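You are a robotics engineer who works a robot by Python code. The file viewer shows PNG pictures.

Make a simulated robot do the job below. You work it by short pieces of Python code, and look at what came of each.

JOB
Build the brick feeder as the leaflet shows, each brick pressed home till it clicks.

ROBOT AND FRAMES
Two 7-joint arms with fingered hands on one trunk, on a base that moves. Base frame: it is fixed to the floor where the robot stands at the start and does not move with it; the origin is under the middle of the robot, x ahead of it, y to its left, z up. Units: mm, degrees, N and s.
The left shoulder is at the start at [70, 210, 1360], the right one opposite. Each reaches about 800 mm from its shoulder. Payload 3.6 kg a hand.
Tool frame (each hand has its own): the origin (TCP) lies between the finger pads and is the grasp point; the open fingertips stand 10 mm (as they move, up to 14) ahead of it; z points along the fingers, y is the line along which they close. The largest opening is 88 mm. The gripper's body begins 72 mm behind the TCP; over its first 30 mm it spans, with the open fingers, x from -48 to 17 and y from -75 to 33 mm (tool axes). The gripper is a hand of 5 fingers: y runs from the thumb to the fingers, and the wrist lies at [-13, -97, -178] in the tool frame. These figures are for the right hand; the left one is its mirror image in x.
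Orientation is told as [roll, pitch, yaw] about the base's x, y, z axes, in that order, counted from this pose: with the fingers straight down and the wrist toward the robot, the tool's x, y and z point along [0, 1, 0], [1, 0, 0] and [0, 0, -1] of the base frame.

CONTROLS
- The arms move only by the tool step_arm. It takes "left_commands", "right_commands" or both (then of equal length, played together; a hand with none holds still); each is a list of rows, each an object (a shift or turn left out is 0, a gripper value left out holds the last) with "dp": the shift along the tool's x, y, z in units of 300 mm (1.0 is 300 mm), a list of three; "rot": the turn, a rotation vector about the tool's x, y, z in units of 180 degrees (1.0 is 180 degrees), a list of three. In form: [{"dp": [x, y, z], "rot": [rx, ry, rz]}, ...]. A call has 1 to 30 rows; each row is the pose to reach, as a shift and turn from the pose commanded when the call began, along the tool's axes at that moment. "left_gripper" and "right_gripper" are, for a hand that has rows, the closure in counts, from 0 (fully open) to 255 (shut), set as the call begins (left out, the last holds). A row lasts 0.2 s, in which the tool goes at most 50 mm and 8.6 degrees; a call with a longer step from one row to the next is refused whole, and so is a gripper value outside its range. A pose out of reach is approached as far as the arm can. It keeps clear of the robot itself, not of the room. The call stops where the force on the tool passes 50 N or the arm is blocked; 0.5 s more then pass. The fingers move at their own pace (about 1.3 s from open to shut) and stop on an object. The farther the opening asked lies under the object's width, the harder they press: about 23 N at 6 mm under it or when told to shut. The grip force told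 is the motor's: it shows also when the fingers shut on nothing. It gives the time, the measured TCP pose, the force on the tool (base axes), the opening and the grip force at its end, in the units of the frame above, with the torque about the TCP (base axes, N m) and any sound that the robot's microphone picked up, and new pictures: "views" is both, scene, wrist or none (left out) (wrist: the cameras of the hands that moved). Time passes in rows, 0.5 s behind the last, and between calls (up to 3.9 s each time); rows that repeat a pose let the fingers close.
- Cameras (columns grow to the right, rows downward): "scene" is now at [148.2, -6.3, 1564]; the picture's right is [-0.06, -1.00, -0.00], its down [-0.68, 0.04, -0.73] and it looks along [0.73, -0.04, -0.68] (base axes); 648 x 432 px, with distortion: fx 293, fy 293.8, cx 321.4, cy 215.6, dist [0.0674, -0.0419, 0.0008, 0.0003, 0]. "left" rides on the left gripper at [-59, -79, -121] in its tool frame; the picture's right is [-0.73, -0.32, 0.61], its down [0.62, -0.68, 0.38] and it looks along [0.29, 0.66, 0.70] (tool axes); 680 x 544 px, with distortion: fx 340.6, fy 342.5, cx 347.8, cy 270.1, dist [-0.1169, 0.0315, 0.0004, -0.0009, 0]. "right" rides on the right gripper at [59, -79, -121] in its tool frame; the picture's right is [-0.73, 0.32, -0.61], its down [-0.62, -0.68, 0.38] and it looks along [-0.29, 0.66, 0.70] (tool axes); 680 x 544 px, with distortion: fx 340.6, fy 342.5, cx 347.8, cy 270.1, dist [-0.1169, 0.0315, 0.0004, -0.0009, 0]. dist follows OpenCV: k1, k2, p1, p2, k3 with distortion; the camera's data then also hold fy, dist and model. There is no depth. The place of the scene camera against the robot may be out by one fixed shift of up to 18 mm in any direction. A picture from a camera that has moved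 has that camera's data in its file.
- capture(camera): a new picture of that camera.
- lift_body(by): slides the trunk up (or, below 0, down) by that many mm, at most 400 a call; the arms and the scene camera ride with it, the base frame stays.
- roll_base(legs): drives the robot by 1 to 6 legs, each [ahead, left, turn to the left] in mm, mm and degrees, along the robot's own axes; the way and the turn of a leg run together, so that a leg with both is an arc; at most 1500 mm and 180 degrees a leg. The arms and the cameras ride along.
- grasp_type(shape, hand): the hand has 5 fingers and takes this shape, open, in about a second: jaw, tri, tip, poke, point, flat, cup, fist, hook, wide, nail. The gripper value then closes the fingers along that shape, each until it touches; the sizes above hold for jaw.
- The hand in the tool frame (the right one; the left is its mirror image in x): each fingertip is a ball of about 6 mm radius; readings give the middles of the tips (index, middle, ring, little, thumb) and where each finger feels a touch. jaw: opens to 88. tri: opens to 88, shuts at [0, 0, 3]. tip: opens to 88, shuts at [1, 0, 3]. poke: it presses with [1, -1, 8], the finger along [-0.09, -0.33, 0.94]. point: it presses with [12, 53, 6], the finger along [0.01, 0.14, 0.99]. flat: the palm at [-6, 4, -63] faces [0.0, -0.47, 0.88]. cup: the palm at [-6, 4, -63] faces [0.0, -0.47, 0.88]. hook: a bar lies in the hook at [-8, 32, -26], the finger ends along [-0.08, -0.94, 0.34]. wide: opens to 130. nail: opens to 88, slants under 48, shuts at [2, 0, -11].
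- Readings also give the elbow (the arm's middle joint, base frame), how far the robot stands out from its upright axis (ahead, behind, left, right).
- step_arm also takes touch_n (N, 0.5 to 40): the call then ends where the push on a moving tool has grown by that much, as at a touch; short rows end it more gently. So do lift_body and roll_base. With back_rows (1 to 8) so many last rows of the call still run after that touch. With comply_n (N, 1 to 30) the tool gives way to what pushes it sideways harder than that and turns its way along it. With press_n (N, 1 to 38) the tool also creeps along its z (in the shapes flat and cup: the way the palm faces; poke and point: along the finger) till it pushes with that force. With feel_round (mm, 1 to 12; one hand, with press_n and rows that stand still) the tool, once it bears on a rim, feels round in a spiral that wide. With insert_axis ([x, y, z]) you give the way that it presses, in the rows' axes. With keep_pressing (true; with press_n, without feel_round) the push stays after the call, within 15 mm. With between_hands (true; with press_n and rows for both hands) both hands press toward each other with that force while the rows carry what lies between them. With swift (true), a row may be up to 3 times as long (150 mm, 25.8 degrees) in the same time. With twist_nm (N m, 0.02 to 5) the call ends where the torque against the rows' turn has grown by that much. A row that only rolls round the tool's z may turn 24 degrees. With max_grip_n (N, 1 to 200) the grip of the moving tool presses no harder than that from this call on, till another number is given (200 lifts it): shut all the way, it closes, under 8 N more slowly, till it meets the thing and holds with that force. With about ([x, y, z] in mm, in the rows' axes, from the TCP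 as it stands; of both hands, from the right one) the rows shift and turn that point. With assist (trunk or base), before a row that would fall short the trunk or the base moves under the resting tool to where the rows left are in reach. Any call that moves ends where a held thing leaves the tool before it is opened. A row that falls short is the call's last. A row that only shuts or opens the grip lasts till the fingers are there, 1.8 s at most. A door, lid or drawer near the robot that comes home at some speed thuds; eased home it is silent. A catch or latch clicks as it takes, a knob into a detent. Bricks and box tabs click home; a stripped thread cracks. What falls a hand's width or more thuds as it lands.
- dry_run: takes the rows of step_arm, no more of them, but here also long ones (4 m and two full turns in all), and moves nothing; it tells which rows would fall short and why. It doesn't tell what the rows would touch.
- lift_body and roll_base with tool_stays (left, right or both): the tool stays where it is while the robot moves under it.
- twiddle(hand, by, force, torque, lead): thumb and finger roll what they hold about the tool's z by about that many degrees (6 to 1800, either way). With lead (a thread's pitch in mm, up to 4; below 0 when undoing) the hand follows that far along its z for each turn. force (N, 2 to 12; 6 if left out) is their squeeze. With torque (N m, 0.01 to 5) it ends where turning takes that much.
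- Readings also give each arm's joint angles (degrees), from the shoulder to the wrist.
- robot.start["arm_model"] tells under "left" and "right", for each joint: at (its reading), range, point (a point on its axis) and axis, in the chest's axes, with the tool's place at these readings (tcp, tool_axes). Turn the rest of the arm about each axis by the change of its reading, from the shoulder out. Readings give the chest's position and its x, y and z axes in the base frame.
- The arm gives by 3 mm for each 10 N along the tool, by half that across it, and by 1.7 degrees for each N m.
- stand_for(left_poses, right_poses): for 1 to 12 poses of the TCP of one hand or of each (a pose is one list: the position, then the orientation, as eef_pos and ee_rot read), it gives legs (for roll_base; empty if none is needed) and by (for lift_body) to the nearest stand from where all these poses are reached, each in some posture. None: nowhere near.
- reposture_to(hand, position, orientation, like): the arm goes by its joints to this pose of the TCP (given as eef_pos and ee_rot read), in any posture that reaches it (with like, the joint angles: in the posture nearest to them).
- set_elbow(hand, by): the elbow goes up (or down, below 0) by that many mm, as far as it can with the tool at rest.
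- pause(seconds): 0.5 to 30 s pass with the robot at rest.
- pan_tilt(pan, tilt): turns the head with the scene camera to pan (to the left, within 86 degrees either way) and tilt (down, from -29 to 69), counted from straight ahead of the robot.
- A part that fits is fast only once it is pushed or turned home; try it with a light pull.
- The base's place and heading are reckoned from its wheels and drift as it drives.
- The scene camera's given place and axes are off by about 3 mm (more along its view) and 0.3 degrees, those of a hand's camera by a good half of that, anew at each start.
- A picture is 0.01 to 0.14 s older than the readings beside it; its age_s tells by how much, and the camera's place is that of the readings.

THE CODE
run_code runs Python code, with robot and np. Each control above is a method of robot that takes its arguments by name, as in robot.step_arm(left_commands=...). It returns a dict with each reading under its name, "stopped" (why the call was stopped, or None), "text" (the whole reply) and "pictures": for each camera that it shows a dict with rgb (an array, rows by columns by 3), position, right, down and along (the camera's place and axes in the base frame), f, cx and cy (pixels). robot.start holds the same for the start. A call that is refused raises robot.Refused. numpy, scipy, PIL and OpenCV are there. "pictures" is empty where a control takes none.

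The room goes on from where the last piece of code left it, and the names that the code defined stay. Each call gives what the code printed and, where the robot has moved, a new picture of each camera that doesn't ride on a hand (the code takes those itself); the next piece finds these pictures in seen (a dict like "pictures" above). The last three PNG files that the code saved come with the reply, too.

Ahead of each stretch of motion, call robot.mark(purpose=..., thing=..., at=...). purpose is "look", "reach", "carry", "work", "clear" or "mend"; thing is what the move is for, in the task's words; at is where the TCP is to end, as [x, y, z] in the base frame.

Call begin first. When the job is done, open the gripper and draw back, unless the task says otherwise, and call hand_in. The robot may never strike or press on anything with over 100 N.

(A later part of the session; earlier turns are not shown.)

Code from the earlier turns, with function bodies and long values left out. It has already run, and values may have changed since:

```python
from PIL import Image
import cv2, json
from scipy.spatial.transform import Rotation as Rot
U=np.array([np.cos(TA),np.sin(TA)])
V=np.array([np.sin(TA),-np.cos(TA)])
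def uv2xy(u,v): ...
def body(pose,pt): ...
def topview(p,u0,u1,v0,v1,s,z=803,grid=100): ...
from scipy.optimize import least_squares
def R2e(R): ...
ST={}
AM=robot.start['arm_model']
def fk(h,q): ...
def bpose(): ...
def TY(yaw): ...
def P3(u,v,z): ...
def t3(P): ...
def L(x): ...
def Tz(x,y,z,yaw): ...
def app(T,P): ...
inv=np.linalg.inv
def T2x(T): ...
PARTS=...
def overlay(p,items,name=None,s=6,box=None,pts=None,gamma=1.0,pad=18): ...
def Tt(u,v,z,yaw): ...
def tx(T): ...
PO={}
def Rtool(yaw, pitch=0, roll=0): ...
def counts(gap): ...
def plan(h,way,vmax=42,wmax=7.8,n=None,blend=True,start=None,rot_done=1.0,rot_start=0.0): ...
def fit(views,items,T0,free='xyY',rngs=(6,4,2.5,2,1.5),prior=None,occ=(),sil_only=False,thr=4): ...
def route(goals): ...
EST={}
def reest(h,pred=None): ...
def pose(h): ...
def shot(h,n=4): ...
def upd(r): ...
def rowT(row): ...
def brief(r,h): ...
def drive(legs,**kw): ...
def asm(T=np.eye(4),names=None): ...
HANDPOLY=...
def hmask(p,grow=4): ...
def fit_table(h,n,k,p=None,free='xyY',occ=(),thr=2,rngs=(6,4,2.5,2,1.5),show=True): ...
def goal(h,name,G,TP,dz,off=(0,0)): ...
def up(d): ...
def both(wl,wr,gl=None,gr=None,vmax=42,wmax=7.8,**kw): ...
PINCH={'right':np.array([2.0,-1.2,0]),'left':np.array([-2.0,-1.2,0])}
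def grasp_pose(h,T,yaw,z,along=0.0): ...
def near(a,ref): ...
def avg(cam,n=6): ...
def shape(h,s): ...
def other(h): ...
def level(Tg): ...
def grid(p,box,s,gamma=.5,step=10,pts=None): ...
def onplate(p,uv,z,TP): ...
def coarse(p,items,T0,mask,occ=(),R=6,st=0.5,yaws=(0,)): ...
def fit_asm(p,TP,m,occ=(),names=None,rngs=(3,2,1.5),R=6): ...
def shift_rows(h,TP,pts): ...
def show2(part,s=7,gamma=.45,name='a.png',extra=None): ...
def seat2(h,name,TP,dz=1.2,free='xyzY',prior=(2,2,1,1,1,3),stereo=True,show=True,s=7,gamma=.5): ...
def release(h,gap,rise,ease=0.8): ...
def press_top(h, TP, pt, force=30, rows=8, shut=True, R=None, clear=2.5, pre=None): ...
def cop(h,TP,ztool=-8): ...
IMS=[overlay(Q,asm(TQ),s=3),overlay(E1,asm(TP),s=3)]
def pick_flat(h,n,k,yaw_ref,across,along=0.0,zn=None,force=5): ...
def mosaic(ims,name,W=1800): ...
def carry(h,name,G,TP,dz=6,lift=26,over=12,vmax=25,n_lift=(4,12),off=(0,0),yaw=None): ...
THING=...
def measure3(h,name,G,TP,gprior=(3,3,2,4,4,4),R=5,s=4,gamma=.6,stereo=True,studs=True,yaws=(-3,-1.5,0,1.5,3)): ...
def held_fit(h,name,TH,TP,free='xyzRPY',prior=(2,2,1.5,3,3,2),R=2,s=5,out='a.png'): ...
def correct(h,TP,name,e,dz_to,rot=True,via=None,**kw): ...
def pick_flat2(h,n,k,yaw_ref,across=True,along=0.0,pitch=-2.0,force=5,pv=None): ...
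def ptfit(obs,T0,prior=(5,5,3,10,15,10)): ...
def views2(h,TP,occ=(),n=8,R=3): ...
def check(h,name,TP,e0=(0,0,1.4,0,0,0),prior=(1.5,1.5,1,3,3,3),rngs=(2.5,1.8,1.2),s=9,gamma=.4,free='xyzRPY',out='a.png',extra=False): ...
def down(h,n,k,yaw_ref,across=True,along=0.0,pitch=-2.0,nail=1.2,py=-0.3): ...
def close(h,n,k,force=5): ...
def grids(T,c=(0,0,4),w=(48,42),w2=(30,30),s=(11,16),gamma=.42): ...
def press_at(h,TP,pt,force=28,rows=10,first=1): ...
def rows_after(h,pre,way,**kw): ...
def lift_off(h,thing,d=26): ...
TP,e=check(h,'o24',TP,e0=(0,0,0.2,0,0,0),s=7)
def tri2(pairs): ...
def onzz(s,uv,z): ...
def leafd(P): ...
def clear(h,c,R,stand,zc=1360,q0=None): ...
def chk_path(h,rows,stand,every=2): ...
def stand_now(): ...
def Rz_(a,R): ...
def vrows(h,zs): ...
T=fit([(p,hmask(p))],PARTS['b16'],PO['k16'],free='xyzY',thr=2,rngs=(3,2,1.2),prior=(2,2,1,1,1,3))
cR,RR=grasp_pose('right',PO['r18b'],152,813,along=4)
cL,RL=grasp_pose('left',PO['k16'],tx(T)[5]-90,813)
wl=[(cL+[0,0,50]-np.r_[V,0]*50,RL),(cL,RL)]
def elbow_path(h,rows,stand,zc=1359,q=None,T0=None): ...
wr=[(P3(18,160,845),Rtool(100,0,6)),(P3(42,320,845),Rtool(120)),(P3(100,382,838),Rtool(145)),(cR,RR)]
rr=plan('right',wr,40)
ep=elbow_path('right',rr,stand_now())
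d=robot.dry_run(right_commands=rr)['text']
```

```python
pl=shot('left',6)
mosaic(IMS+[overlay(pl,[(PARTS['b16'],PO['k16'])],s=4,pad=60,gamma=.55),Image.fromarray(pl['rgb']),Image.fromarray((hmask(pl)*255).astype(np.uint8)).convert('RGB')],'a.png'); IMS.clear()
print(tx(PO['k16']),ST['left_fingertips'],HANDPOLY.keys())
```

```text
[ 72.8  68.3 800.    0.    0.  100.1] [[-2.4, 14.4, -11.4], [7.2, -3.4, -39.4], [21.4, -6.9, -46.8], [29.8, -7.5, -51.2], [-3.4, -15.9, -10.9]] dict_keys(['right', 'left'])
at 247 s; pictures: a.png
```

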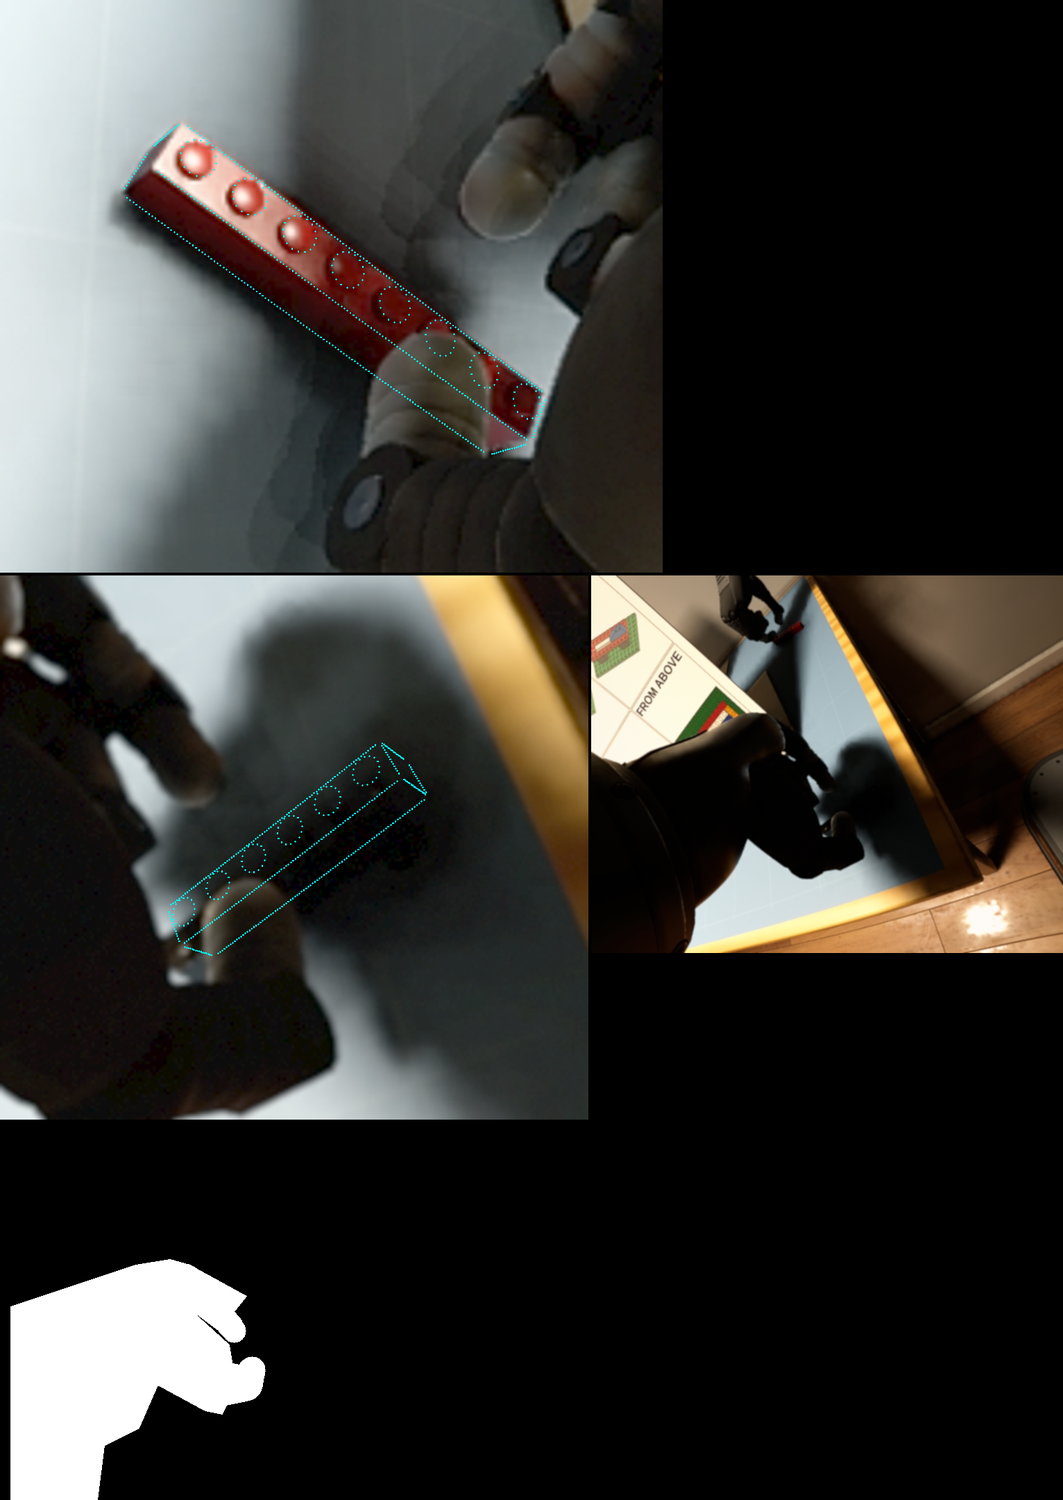

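```python
def stretch(p,hi=22,lo=0):
    q=dict(p); f=np.clip((p['flt']-lo)/(hi-lo),0,1)*255; q['flt']=f; q['rgb']=f.astype(np.uint8); return q
pl=shot('left',30); print(pl['flt'][300:360,380:440].mean((0,1)),pl['flt'][300:360,380:440].max())
ps_=stretch(pl,20)
PO['k16']=Tt(76.1,64.3,800,100.1)
mosaic([overlay(ps_,[(PARTS['b16'],PO['k16'])],s=6,pad=30,gamma=.8),grid(ps_,(315,270,465,400),6,gamma=.8)],'a.png')
```

```text
[2.1 2.3 2.1] 16.266666666666666
at 247 s; pictures: a.png
```

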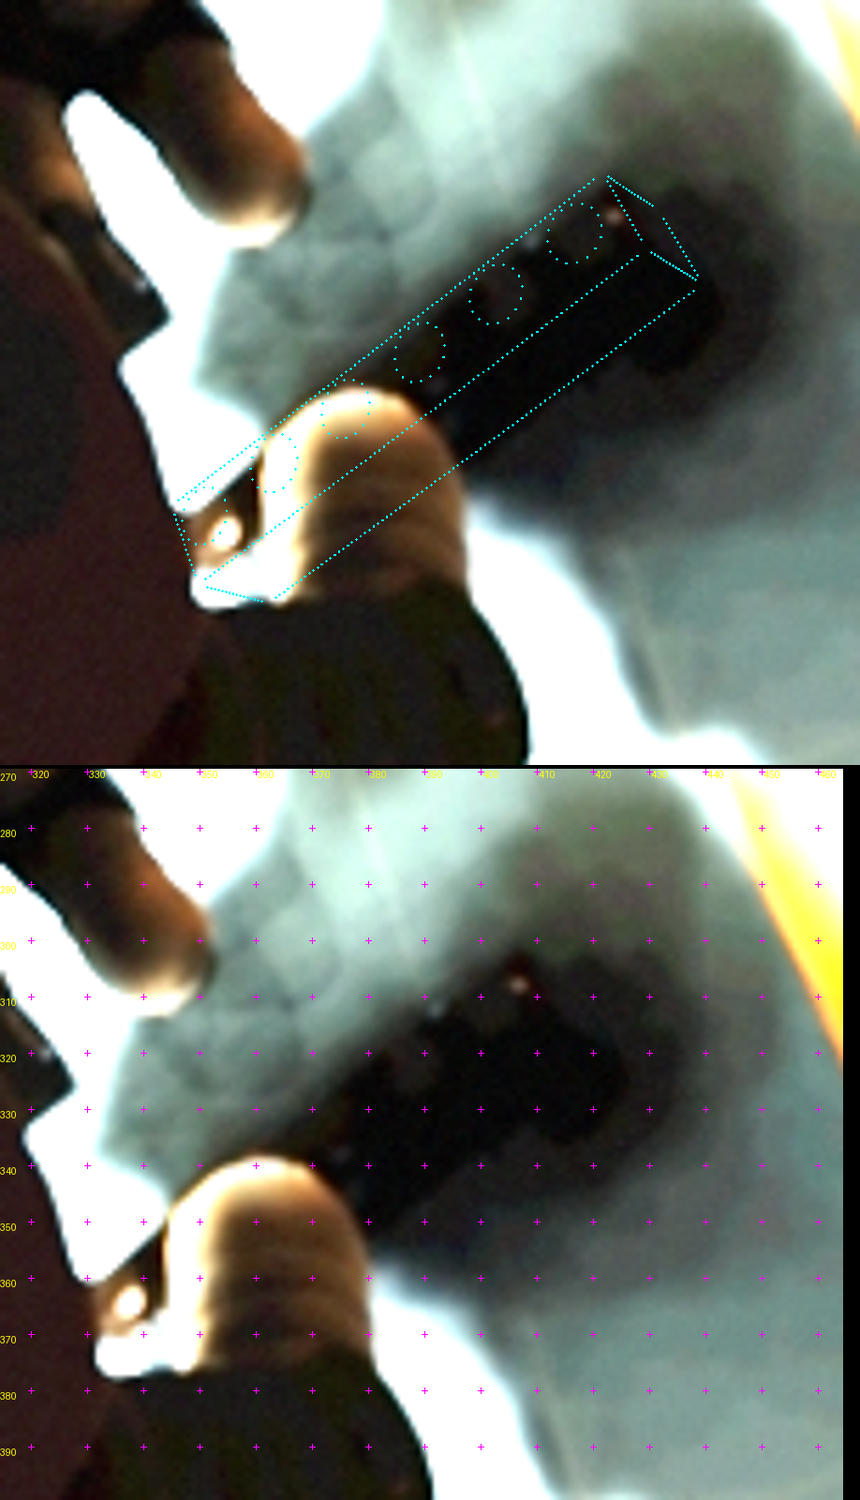

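```python
PO['k16']=Tt(75.6,63.3,800,100.1)
p=shot('right',6); T=fit([(p,hmask(p))],PARTS['r18'],PO['r18b'],free='xyzY',thr=2,rngs=(2,1.5,1.2),prior=(3,3,1.5,1,1,3)); print(tx(T),fit.med,fit.sd)
zr=(tx(T)[2]+800)/2
T=fit([(p,hmask(p))],PARTS['r18'],Tt(*tx(T)[:2],zr,tx(T)[5]),free='xyY',thr=2,rngs=(2,1.5,1.2)); PO['r18b']=T; print(tx(T))
def down_pose(h,T,yaw_ref,across=True,along=0.0,pitch=-2.0,nail=1.2,py=-0.3):
    yaw=near(tx(T)[5]+(90 if across else 0),yaw_ref); R=Rtool(yaw,pitch)
    return app(T,[along,0,nail])-R@np.array([PINCH[h][0],py,-3.9]),R
cR,RR=down_pose('right',PO['r18b'],152,along=3.8,nail=1.6); cL,RL=down_pose('left',PO['k16'],10,nail=1.0,pitch=-1.0,py=-.8)
r=both([(cL,RL)],[(cR,RR)],vmax=9)
print(ST.get('left_touch'),ST.get('right_touch'))
IMS.clear(); ok,p,T=fit_table('right','r18b','r18',rngs=(2.5,2,1.5))
pl=shot('left',20); IMS.append(overlay(stretch(pl,25),[(PARTS['b16'],PO['k16'])],s=5,pad=30,gamma=.8))
mosaic(IMS,'a.png'); IMS.clear()
```

```text
[105.  382.8 798.4   0.    0.   63.1] 0.2 [0.1 0.5 0.8 0.1]
[104.7 383.2 799.2   0.    0.   63.1]
left t 248.1 uvz [ 77.9  64.  797.4] rpy [ 0.  -0.8 10. ] F [-0.1, 0.5, 0.5] gap 18.3 grip 0.1 stop None []
right t 248.1 uvz [109.9 385.3 797.4] rpy [  0.  -2. 153.] F [0.4, 0.3, 0.2] gap 18.4 grip 0.1 stop None []
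None None
r18b [104.3 382.8 799.2   0.    0.   62.9] 0.21 139 [0.09] in tool [   6.    -0.3   -1.8  178.     0.  -179.9] OK
at 248 s; pictures: scene, a.png
```

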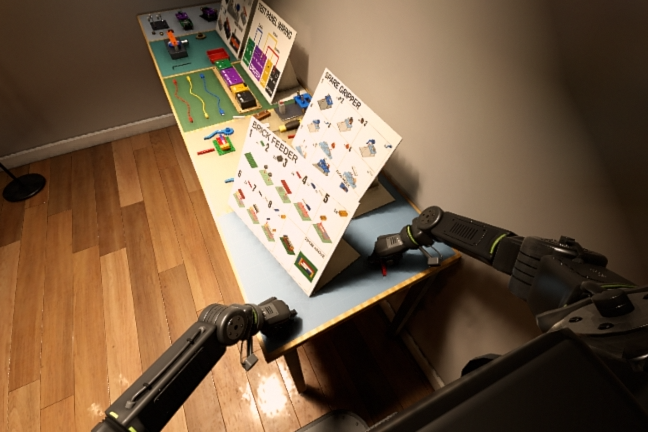

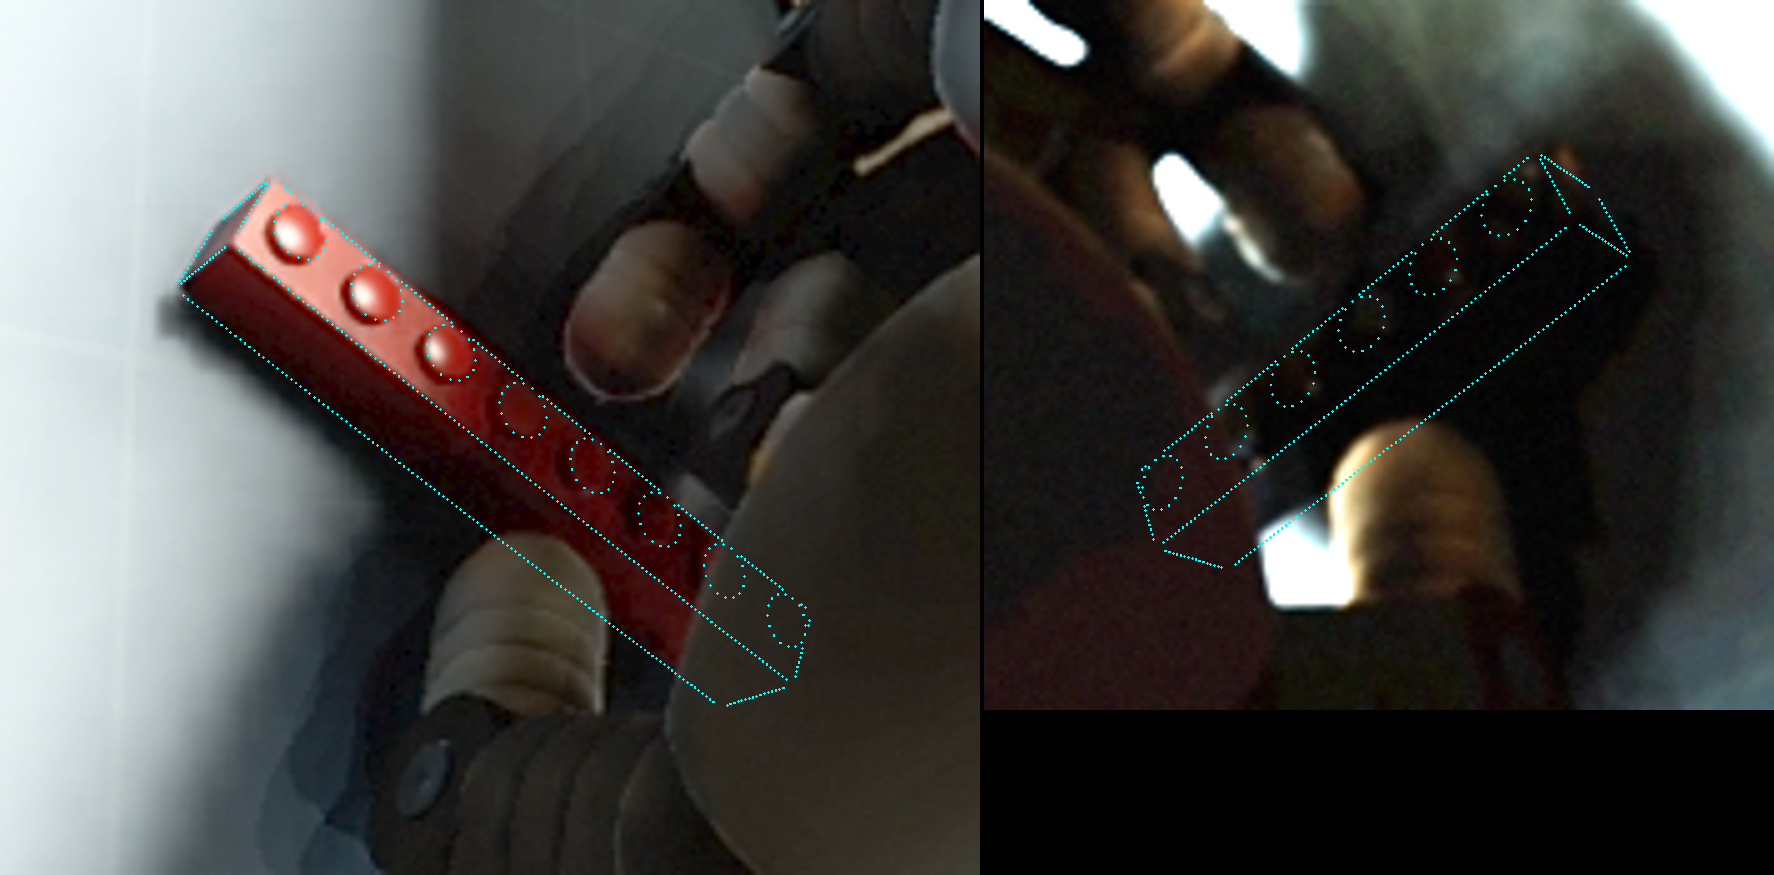

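```python
def both_rows(rl,rr,gl=None,gr=None,**kw):
    a={}
    if gl is not None: a['left_gripper']=counts(gl)
    if gr is not None: a['right_gripper']=counts(gr)
    r=upd(robot.step_arm(left_commands=rl,right_commands=rr,**a,**kw))
    for hh,rows in(('left',rl),('right',rr)):
        reest(hh,EST[hh]@rowT(rows[-1]) if r['stopped'] is None else None); brief(r,hh); print('   ',ST[hh+'_fingertips'][0],ST[hh+'_fingertips'][4],ST.get(hh+'_touch'))
    return r
r=both_rows([up(-.5)]*3,[up(-.7)]*3,0,0,max_grip_n=5)
ok,p,T=fit_table('right','r18b','r18',rngs=(2.5,2,1.5)); GR=inv(p['tcp'])@T
GL=inv(EST['left'])@PO['k16']; print(T2x(GL))
mosaic(IMS,'a.png'); IMS.clear()
```

```text
left t 250.0 uvz [ 78.2  64.2 796.7] rpy [-0.  -0.7 10. ] F [0.29, 0.04, -0.19] gap 4.9 grip 5.0 stop None []
    [-4.0, 7.0, -10.7] [-1.6, -9.7, -11.8] [[-1.9, 2.1, -9.4], None, None, None, [-1.8, -5.2, -11.0]]
right t 250.0 uvz [110.3 385.1 796.6] rpy [ -0.  -2. 153.] F [0.32, 0.05, 0.1] gap 4.9 grip 5.3 stop None []
    [4.0, 7.0, -11.5] [1.7, -10.2, -12.0] [[3.4, 3.1, -10.7], None, None, None, [2.5, -4.7, -11.9]]
r18b [103.8 384.2 799.2   0.    0.   60.4] 0.74 79 [0.4] in tool [   6.2   -2.    -2.7  178.     0.1 -177.4] BAD
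[  -2.4   -1.3   -3.3 -179.3    0.    -0.1]
at 250 s; pictures: scene, a.png
```

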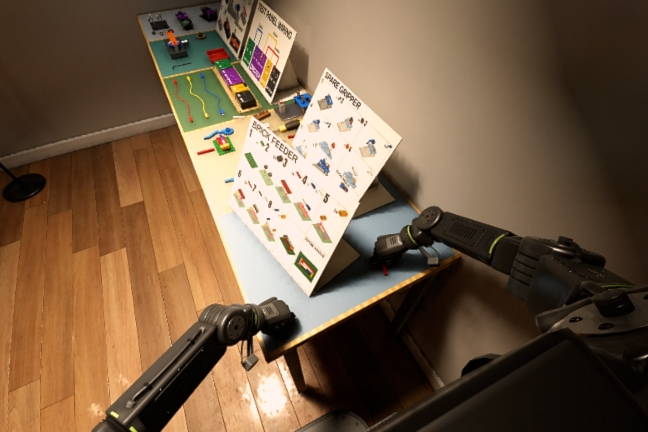

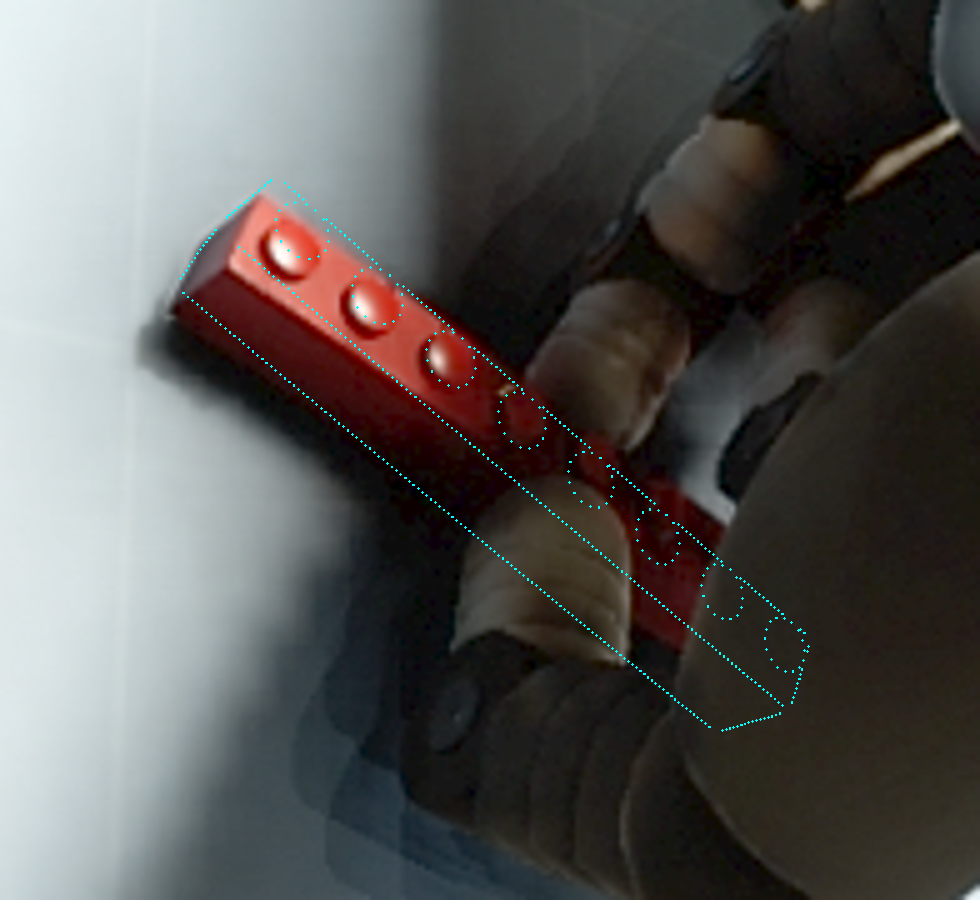

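```python
b=bpose(); hd=b[2]+56.3
cR=np.array([*body(b,(320,-225)),915.]); cL=np.array([*body(b,(386,100)),900.])
pR,RR=pose('right'); pL,RL=pose('left')
wr=[(pR+[0,0,32],RR),(P3(55,350,865),Rtool(128,-2)),(cR,Rtool(hd-2,-2))]; wl=[(pL+[0,0,40],RL),(cL,RL)]
rr=rows_after('right',[4,12],wr,vmax=34); rl=rows_after('left',[4,12],wl,n=len(rr)-2)
ep=elbow_path('right',rr,stand_now()); print(max(e[0][1] for e in ep),ep[-1]); chk_path('right',rr,stand_now(),3)
robot.mark(purpose="carry",thing="red 1x8 brick (right hand) and black 1x6 brick (left hand)",at=L(P3(830,90,820)))
if max(e[0][1] for e in ep)<505:
    r=both_rows(rl,rr); print(t3(ST['right_elbow']),ST['stands out'])
    p=shot('right',6); T0=coarse(p,[(PARTS['r18'],np.eye(4))],p['tcp']@GR@Tz(0,0,0,6),hmask(p),R=2,yaws=(-3,-1.5,0,1.5,3))
    T=fit([(p,hmask(p))],PARTS['r18'],T0,free='xyzRPY',thr=2,rngs=(2.5,1.5,1),prior=(1.5,1.5,1,5,4,3)); GR=inv(p['tcp'])@T; print(T2x(GR),fit.med,fit.n)
    q=shot('left',10); T0=coarse(q,[(PARTS['b16'],np.eye(4))],q['tcp']@GL,hmask(q),R=2,yaws=(-6,-4,-2,0,2,4,6))
    mosaic([overlay(p,[(PARTS['r18'],T)],s=4,pad=30,gamma=.55),overlay(q,[(PARTS['b16'],T0)],s=4,pad=30,gamma=.5)],'a.png'); print(T2x(inv(q['tcp'])@T0))
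    legs=route([(30,-450,0),(690,-445,0),(825,-335,0)]); print(legs)
```

```text
492.0 (array([-380.,  331., 1106.]), array([-33.,  24.,  -8., 129.,  -2., -57.,  28.]))
0 [110. 385. 801.] {'BF': (115, 3), 'SG': (118, 4)} 74 0.0 [-152.  416. 1148.]
3 [ 98. 377. 837.] {'BF': (94, 3), 'SG': (134, 4)} 86 0.0 [-196.  446. 1164.]
6 [ 52. 340. 869.] {'BF': (69, 3), 'SG': (188, 4)} 84 0.0 [-254.  483. 1209.]
9 [ 23. 281. 896.] {'BF': (55, 3), 'SG': (244, 4)} 108 0.0 [-305.  459. 1181.]
12 [  3. 239. 915.] {'BF': (68, 2), 'SG': (285, 1)} 128 0.0 [-309.  439. 1157.]
left t 253.3 uvz [ 79.8 -83.  897.4] rpy [ 0.  -1.3 10. ] F [-0.2, -0.2, -0.7] gap 4.8 grip 5.1 stop None []
    [-4.6, 5.8, -11.2] [-2.7, -10.2, -12.4] [[-3.1, 2.1, -10.7], None, None, None, [-3.2, -5.2, -11.0]]
right t 253.3 uvz [  2.3 239.7 914.8] rpy [ 0.2 -2.  86. ] F [1.1, 0.5, -0.9] gap 4.3 grip 5.0 stop None []
    [4.0, 7.0, -11.5] [3.1, -9.3, -12.0] [[3.4, 2.9, -11.4], None, None, None, [3.5, -4.8, -10.9]]
[-350.2  395.9 1133.6] [439.0, 267.0, 481.0, 470.0]
[  7.2  -0.1  -2.  176.7  -0.3 179.5] 0.09 120
[  -3.9   -1.3   -3.3 -179.3    0.    -2.1]
[-305.1 -121.5] 70 corner 326 Lh [ 220.3 -134.7] Rh [  3.  233.5] Rel [-414.3  359.9]
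[-264.1 -239.1] 53 corner 347 Lh [240.8 -93.1] Rh [-77.4 192.4] Rel [-513.4  187. ]
[-189.5 -338.8] 35 corner 373 Lh [247.8 -47.3] Rh [-141.8  128.9] Rel [-555.8   -7.8]
[ -88.3 -411.3] 18 corner 402 Lh [240.6  -1.5] Rh [-183.9   48.9] Rel [-537.4 -206.3]
[  30. -450.] 0 corner 431 Lh [220.  40.] Rh [-200.  -40.] Rel [-460. -390.]
[ 162. -449.] 0 corner 457 Lh [352.  41.] Rh [-68. -39.] Rel [-328. -389.]
[ 294. -448.] 0 corner 516 Lh [484.  42.] Rh [ 64. -38.] Rel [-196. -388.]
[ 426. -447.] 0 corner 600 Lh [616.  43.] Rh [196. -37.] Rel [ -64. -387.]
[ 558. -446.] 0 corner 698 Lh [748.  44.] Rh [328. -36.] Rel [  68. -386.]
[ 690. -445.] 0 corner 806 Lh [880.  45.] Rh [460. -35.] Rel [ 200. -385.]
[ 717. -423.] 0 corner 818 Lh [907.  67.] Rh [487. -13.] Rel [ 227. -363.]
[ 744. -401.] 0 corner 831 Lh [934.  89.] Rh [514.   9.] Rel [ 254. -341.]
[ 771. -379.] 0 corner 846 Lh [961. 111.] Rh [541.  31.] Rel [ 281. -319.]
[ 798. -357.] 0 corner 862 Lh [988. 133.] Rh [568.  53.] Rel [ 308. -297.]
[ 825. -335.] 0 corner 878 Lh [1015.  155.] Rh [595.  75.] Rel [ 335. -275.]
[[-101.10481970496369, 616.6882148556759, -87.8], [5.000000000000057, 659.9999999999999, 0.0], [110.00000000000004, 134.99999999999991, 0.0]]
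at 253 s; pictures: scene, a.png
```

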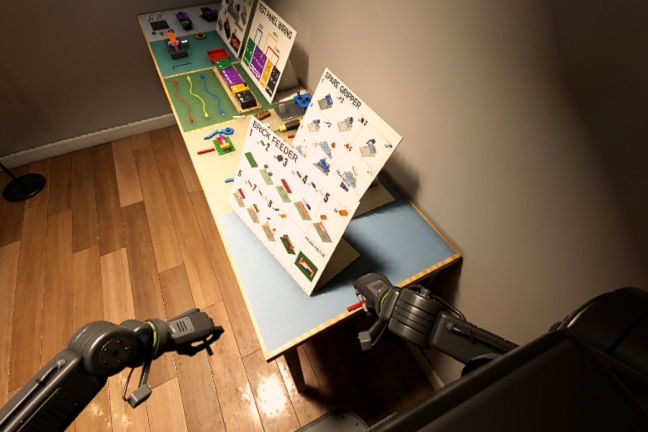

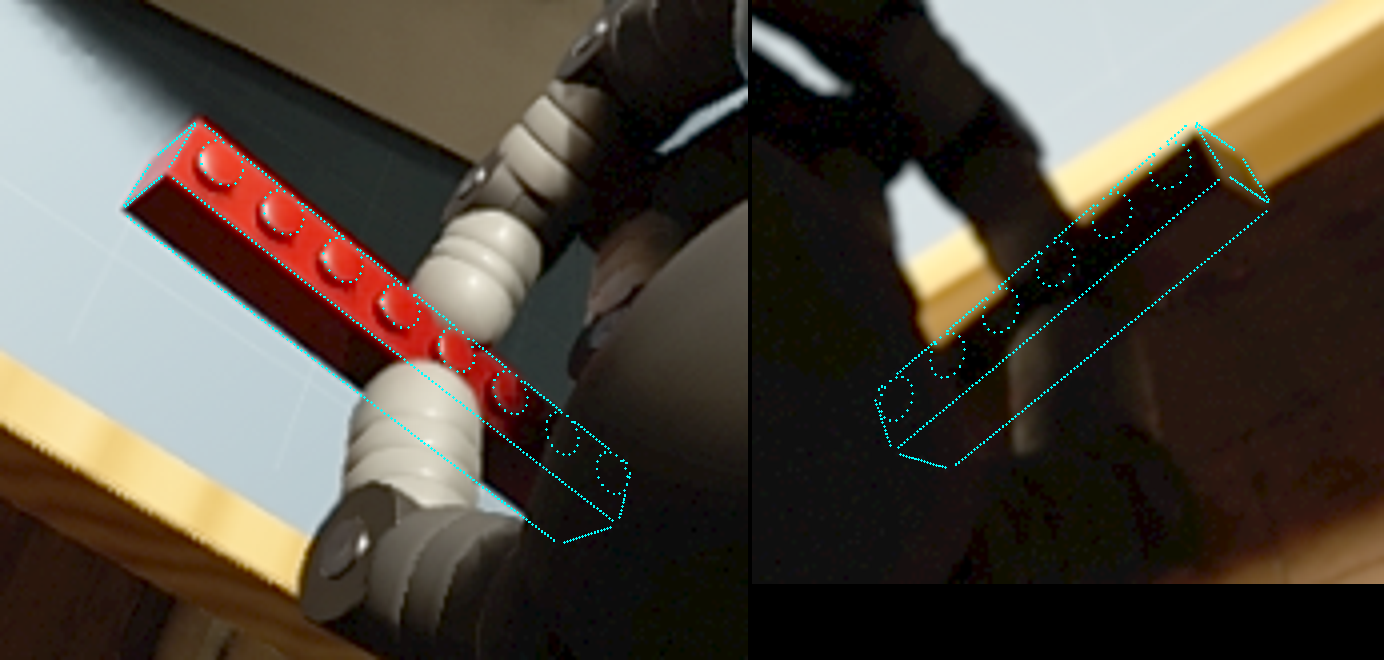

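```python
r=upd(robot.pause(seconds=1.5))
p2=shot('right',6)
T=fit([(p2,hmask(p2))],PARTS['r18'],p2['tcp']@GR,free='xyzRPY',thr=2,rngs=(2,1.5,1),prior=(1.5,1.5,1,5,4,3)); print(T2x(inv(GR)@inv(p2['tcp'])@T).round(2),fit.med)
a=p['flt'][270:370,240:400].mean(2).astype(np.float32); b_=p2['flt'][270:370,240:400].mean(2).astype(np.float32)
print(cv2.phaseCorrelate(a[10:60,10:80].copy(),b_[10:60,10:80].copy()),ST['right_touch'],ST['left_touch'])
```

```text
[ 0.1  0.3 -0.4 -0.3 -0.  -0. ] 0.06
((0.02720254808803446, 0.012969548014421406), 1.0163841654194725) [[3.3, 3.6, -11.1], None, None, None, [3.6, -4.6, -11.5]] [[-2.6, 1.7, -10.3], None, None, None, [-3.9, -4.9, -11.0]]
at 255 s; pictures: scene
```

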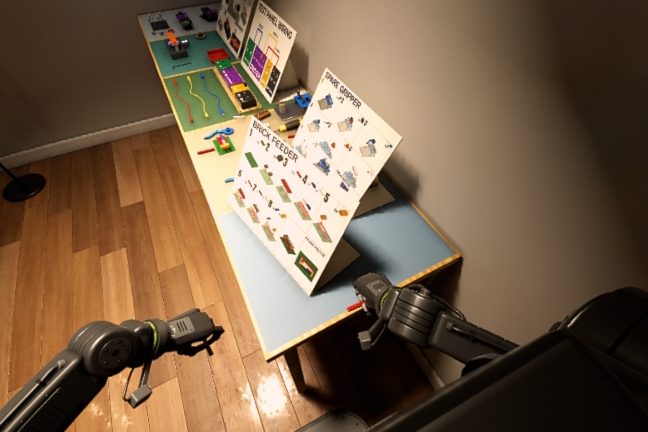

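```python
legs=[[-101.1,616.7,-87.8],[5.0,670.0,0.0],[112.0,135.0,0.0]]
r=drive(legs); print(ST.get('left_touch'),ST.get('right_touch'))
r=upd(robot.pan_tilt(pan=5,tilt=48))
SE=shot('scene',6)
topview(SE,540,1060,-60,560,2.0,z=803,grid=50).save('a.png')
print(t3(pose('left')[0]),t3(pose('right')[0]))
```

```text
base [ 843.  -365.5] 1.9 None
right t 264.4 uvz [629.7 -42.2 914.8] rpy [-0.1 -2.2  0.5] F [0.6, 0.0, -0.3] gap 2.9 grip 5.1 stop None ['cut short: leg 1']
[[-3.3, 3.1, -10.0], None, None, None, [-1.7, -5.4, -9.6]] [[3.1, 3.2, -10.0], None, None, None, [3.0, -5.7, -11.3]]
[958.2  11.1 897.8] [629.7 -42.2 914.8]
at 266 s; pictures: scene, a.png
```

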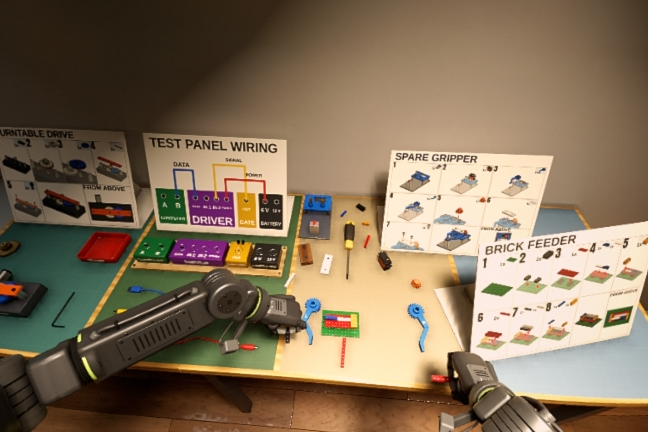

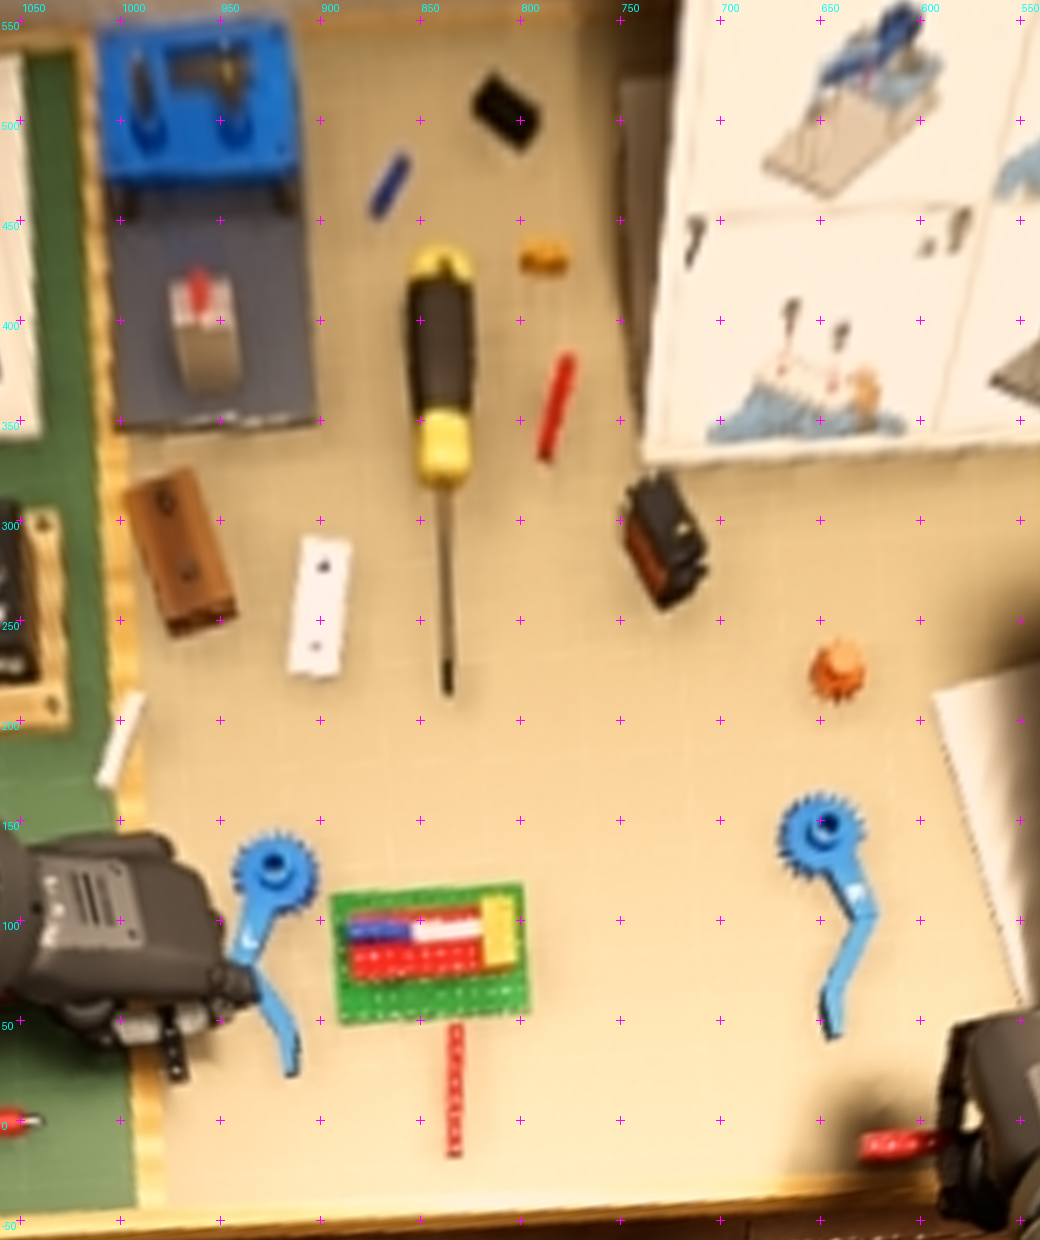

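```python
TP_old=TP.copy(); x=tx(TP)
T0=Tt(846,83,799.5,94)
m0=np.zeros((432,648),bool)
T0=coarse(SE,asm(),T0,m0,R=5,st=1,yaws=(-1.5,-.75,0,.75,1.5)); print(tx(T0))
q=shot('left',6); 
overlay(SE,asm(T0),'b.png',s=10,gamma=.8)
p=shot('right',6)
try:
    T1=coarse(p,asm(),T0,hmask(p),R=6,yaws=(-1,0,1)); T1=fit([(p,hmask(p))],asm(),T1,free='xyY',thr=3,rngs=(3,2,1.5)); print('right cam',tx(T1),fit.med,fit.n)
    overlay(p,asm(T1),'a.png',s=6,gamma=.7)
except Exception as ex: print(ex)
T=fit([(p,hmask(p))],PARTS['r18'],p['tcp']@GR,free='xyzRPY',thr=2,rngs=(2.5,1.5,1),prior=(1.5,1.5,1,5,4,3)); print(T2x(inv(p['tcp'])@T),fit.med,fit.n)
overlay(p,[(PARTS['r18'],T)],'c.png',s=4,pad=30,gamma=.55)
```

```text
[845.1  84.1 799.5   0.    0.   94. ]
right cam [846.4  83.8 799.5   0.    0.   93.5] 0.16 1167
[  6.9  -0.8  -2.  176.9   1.  178.2] 0.08 131
at 266 s; pictures: b.png, a.png, c.png
```

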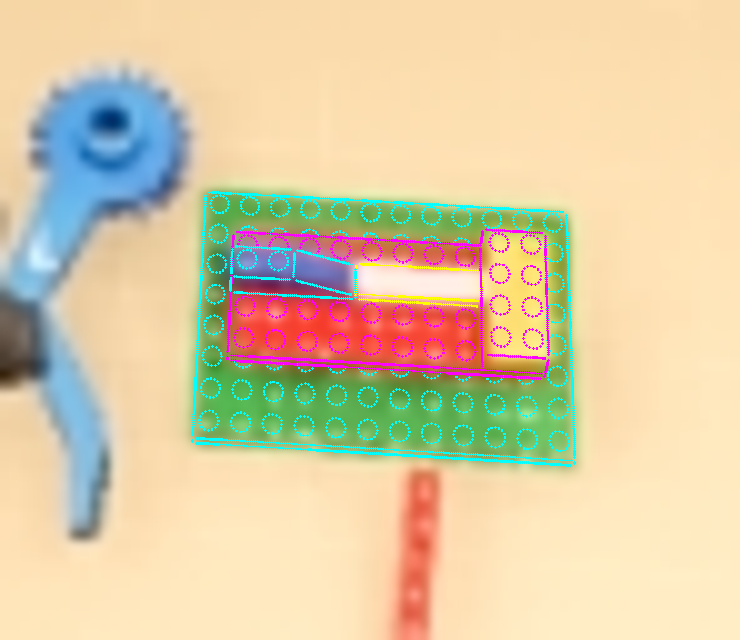

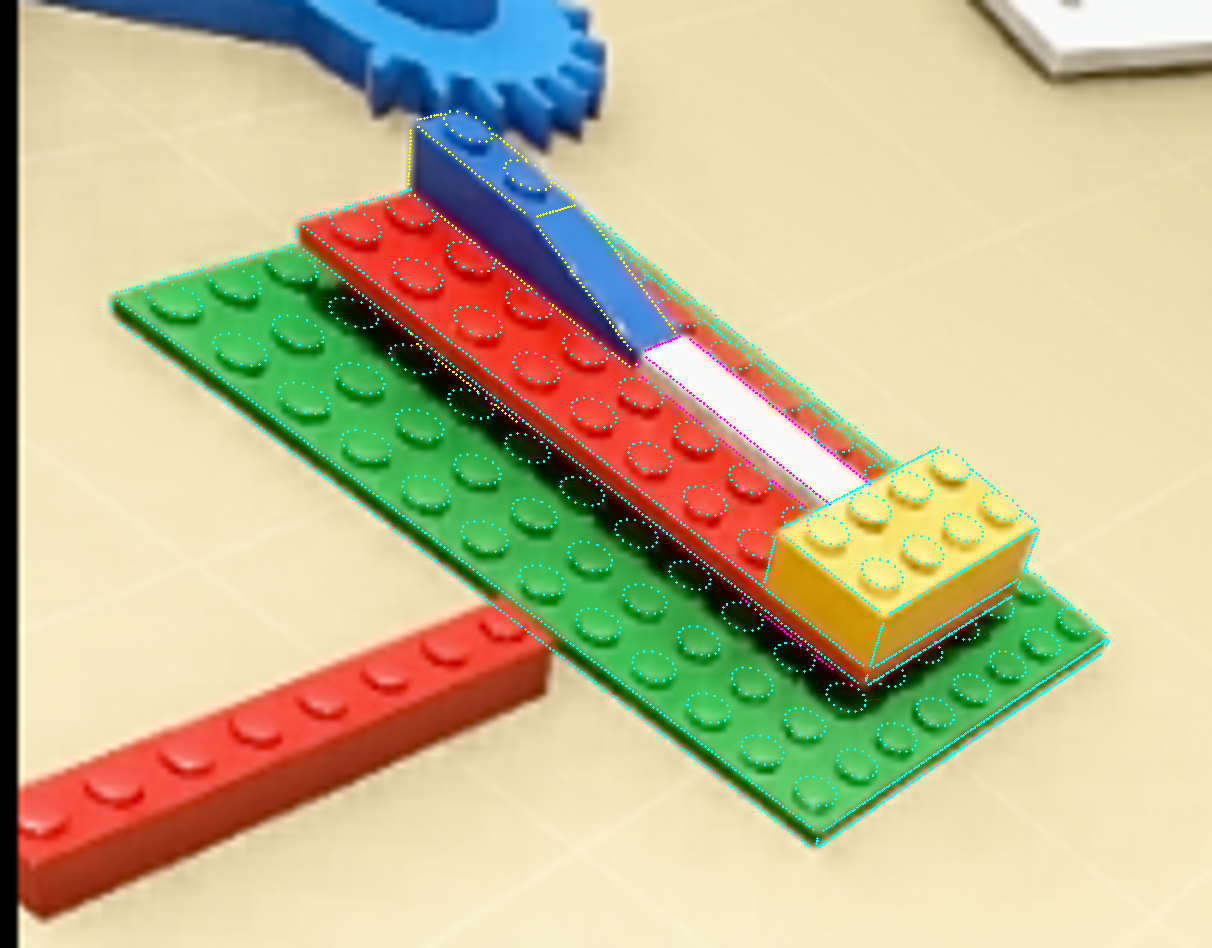

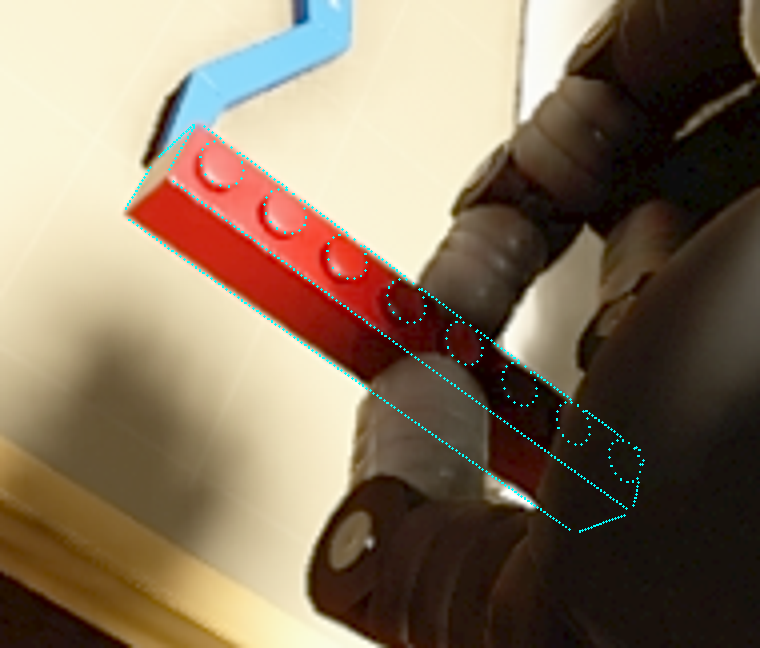

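```python
TP=T1; D=TP@inv(Tt(*tx(TP_old)[:2],799.5,tx(TP_old)[5]))
for n in ('r18a','w16'): PO[n]=D@PO[n]; print(n,tx(PO[n]))
GR=inv(p['tcp'])@T; h='right'
THING['r3']='red 1x8 brick'; THING['r5']='red 1x8 brick'
Tg=goal(h,'r3',GR,TP,13,off=(1.2,1.5)); print(t3(Tg[:3,3]),R2e(Rot.from_euler('z',56.3,degrees=True).as_matrix()@Tg[:3,:3]))
cL=app(TP,[125,-92,0]); cL[2]=858
robot.mark(purpose="carry",thing=THING['r3'],at=L(Tg[:3,3]+[0,0,-12]))
r=both([(cL,Rtool(-73,-1))],[(Tg[:3,3]+[0,0,22]-np.r_[U,0]*25,Tg[:3,:3]),(Tg[:3,3],Tg[:3,:3])],vmax=36)
G,TP,e=measure3(h,'r3',GR,TP,R=1,s=5,yaws=(-1,0,1),gprior=(1.5,1.5,1,3,3,2))
show2(PARTS['r18'],s=6,gamma=.45,name='c.png'); print(t3(ST['right_elbow']),ST['left_touch'],ST['right_touch'])
```

```text
r18a [835.1  14.5 799.5   0.    0.   -0.9]
w16 [998.7 186.  799.5   0.    0.  -18.5]
[848.4  78.9 826.4] [ 1.1 -3.1  1.7]
left t 268.9 uvz [977.1 168.3 858.2] rpy [  0.1  -1.1 -73.1] F [-0.1, 0.2, -0.6] gap 3.9 grip 5.2 stop None []
right t 268.9 uvz [848.7  78.9 826.6] rpy [ 1.1 -3.1  1.7] F [0.0, 0.6, 0.5] gap 3.0 grip 4.8 stop None []
 plate [845.9  84.8 798.9  -0.   -0.2  93.7] 0.13 534 moved [-0.5 -0.9 -0.6 -0.  -0.2  0.2]
 edges ERR [2.88, 2.79, 13.63, 2.07, -1.41, 3.85] 0.25 [131, 119] sd [0.1 0.1 0.1 0.5 0.3 0.1]
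 held [  7.6  -1.3  -1.9 174.8  -0.9 174.3] moved [-0.8 -0.4 -0.1 -1.9  1.7  4. ]
[ 627.5 -233.6 1053.6] [[-1.8, 3.0, -8.9], None, None, None, [-1.9, -5.1, -10.7]] [[3.2, 2.6, -9.6], None, None, None, [2.0, -4.9, -10.8]]
at 269 s; pictures: scene, a.png, c.png
```

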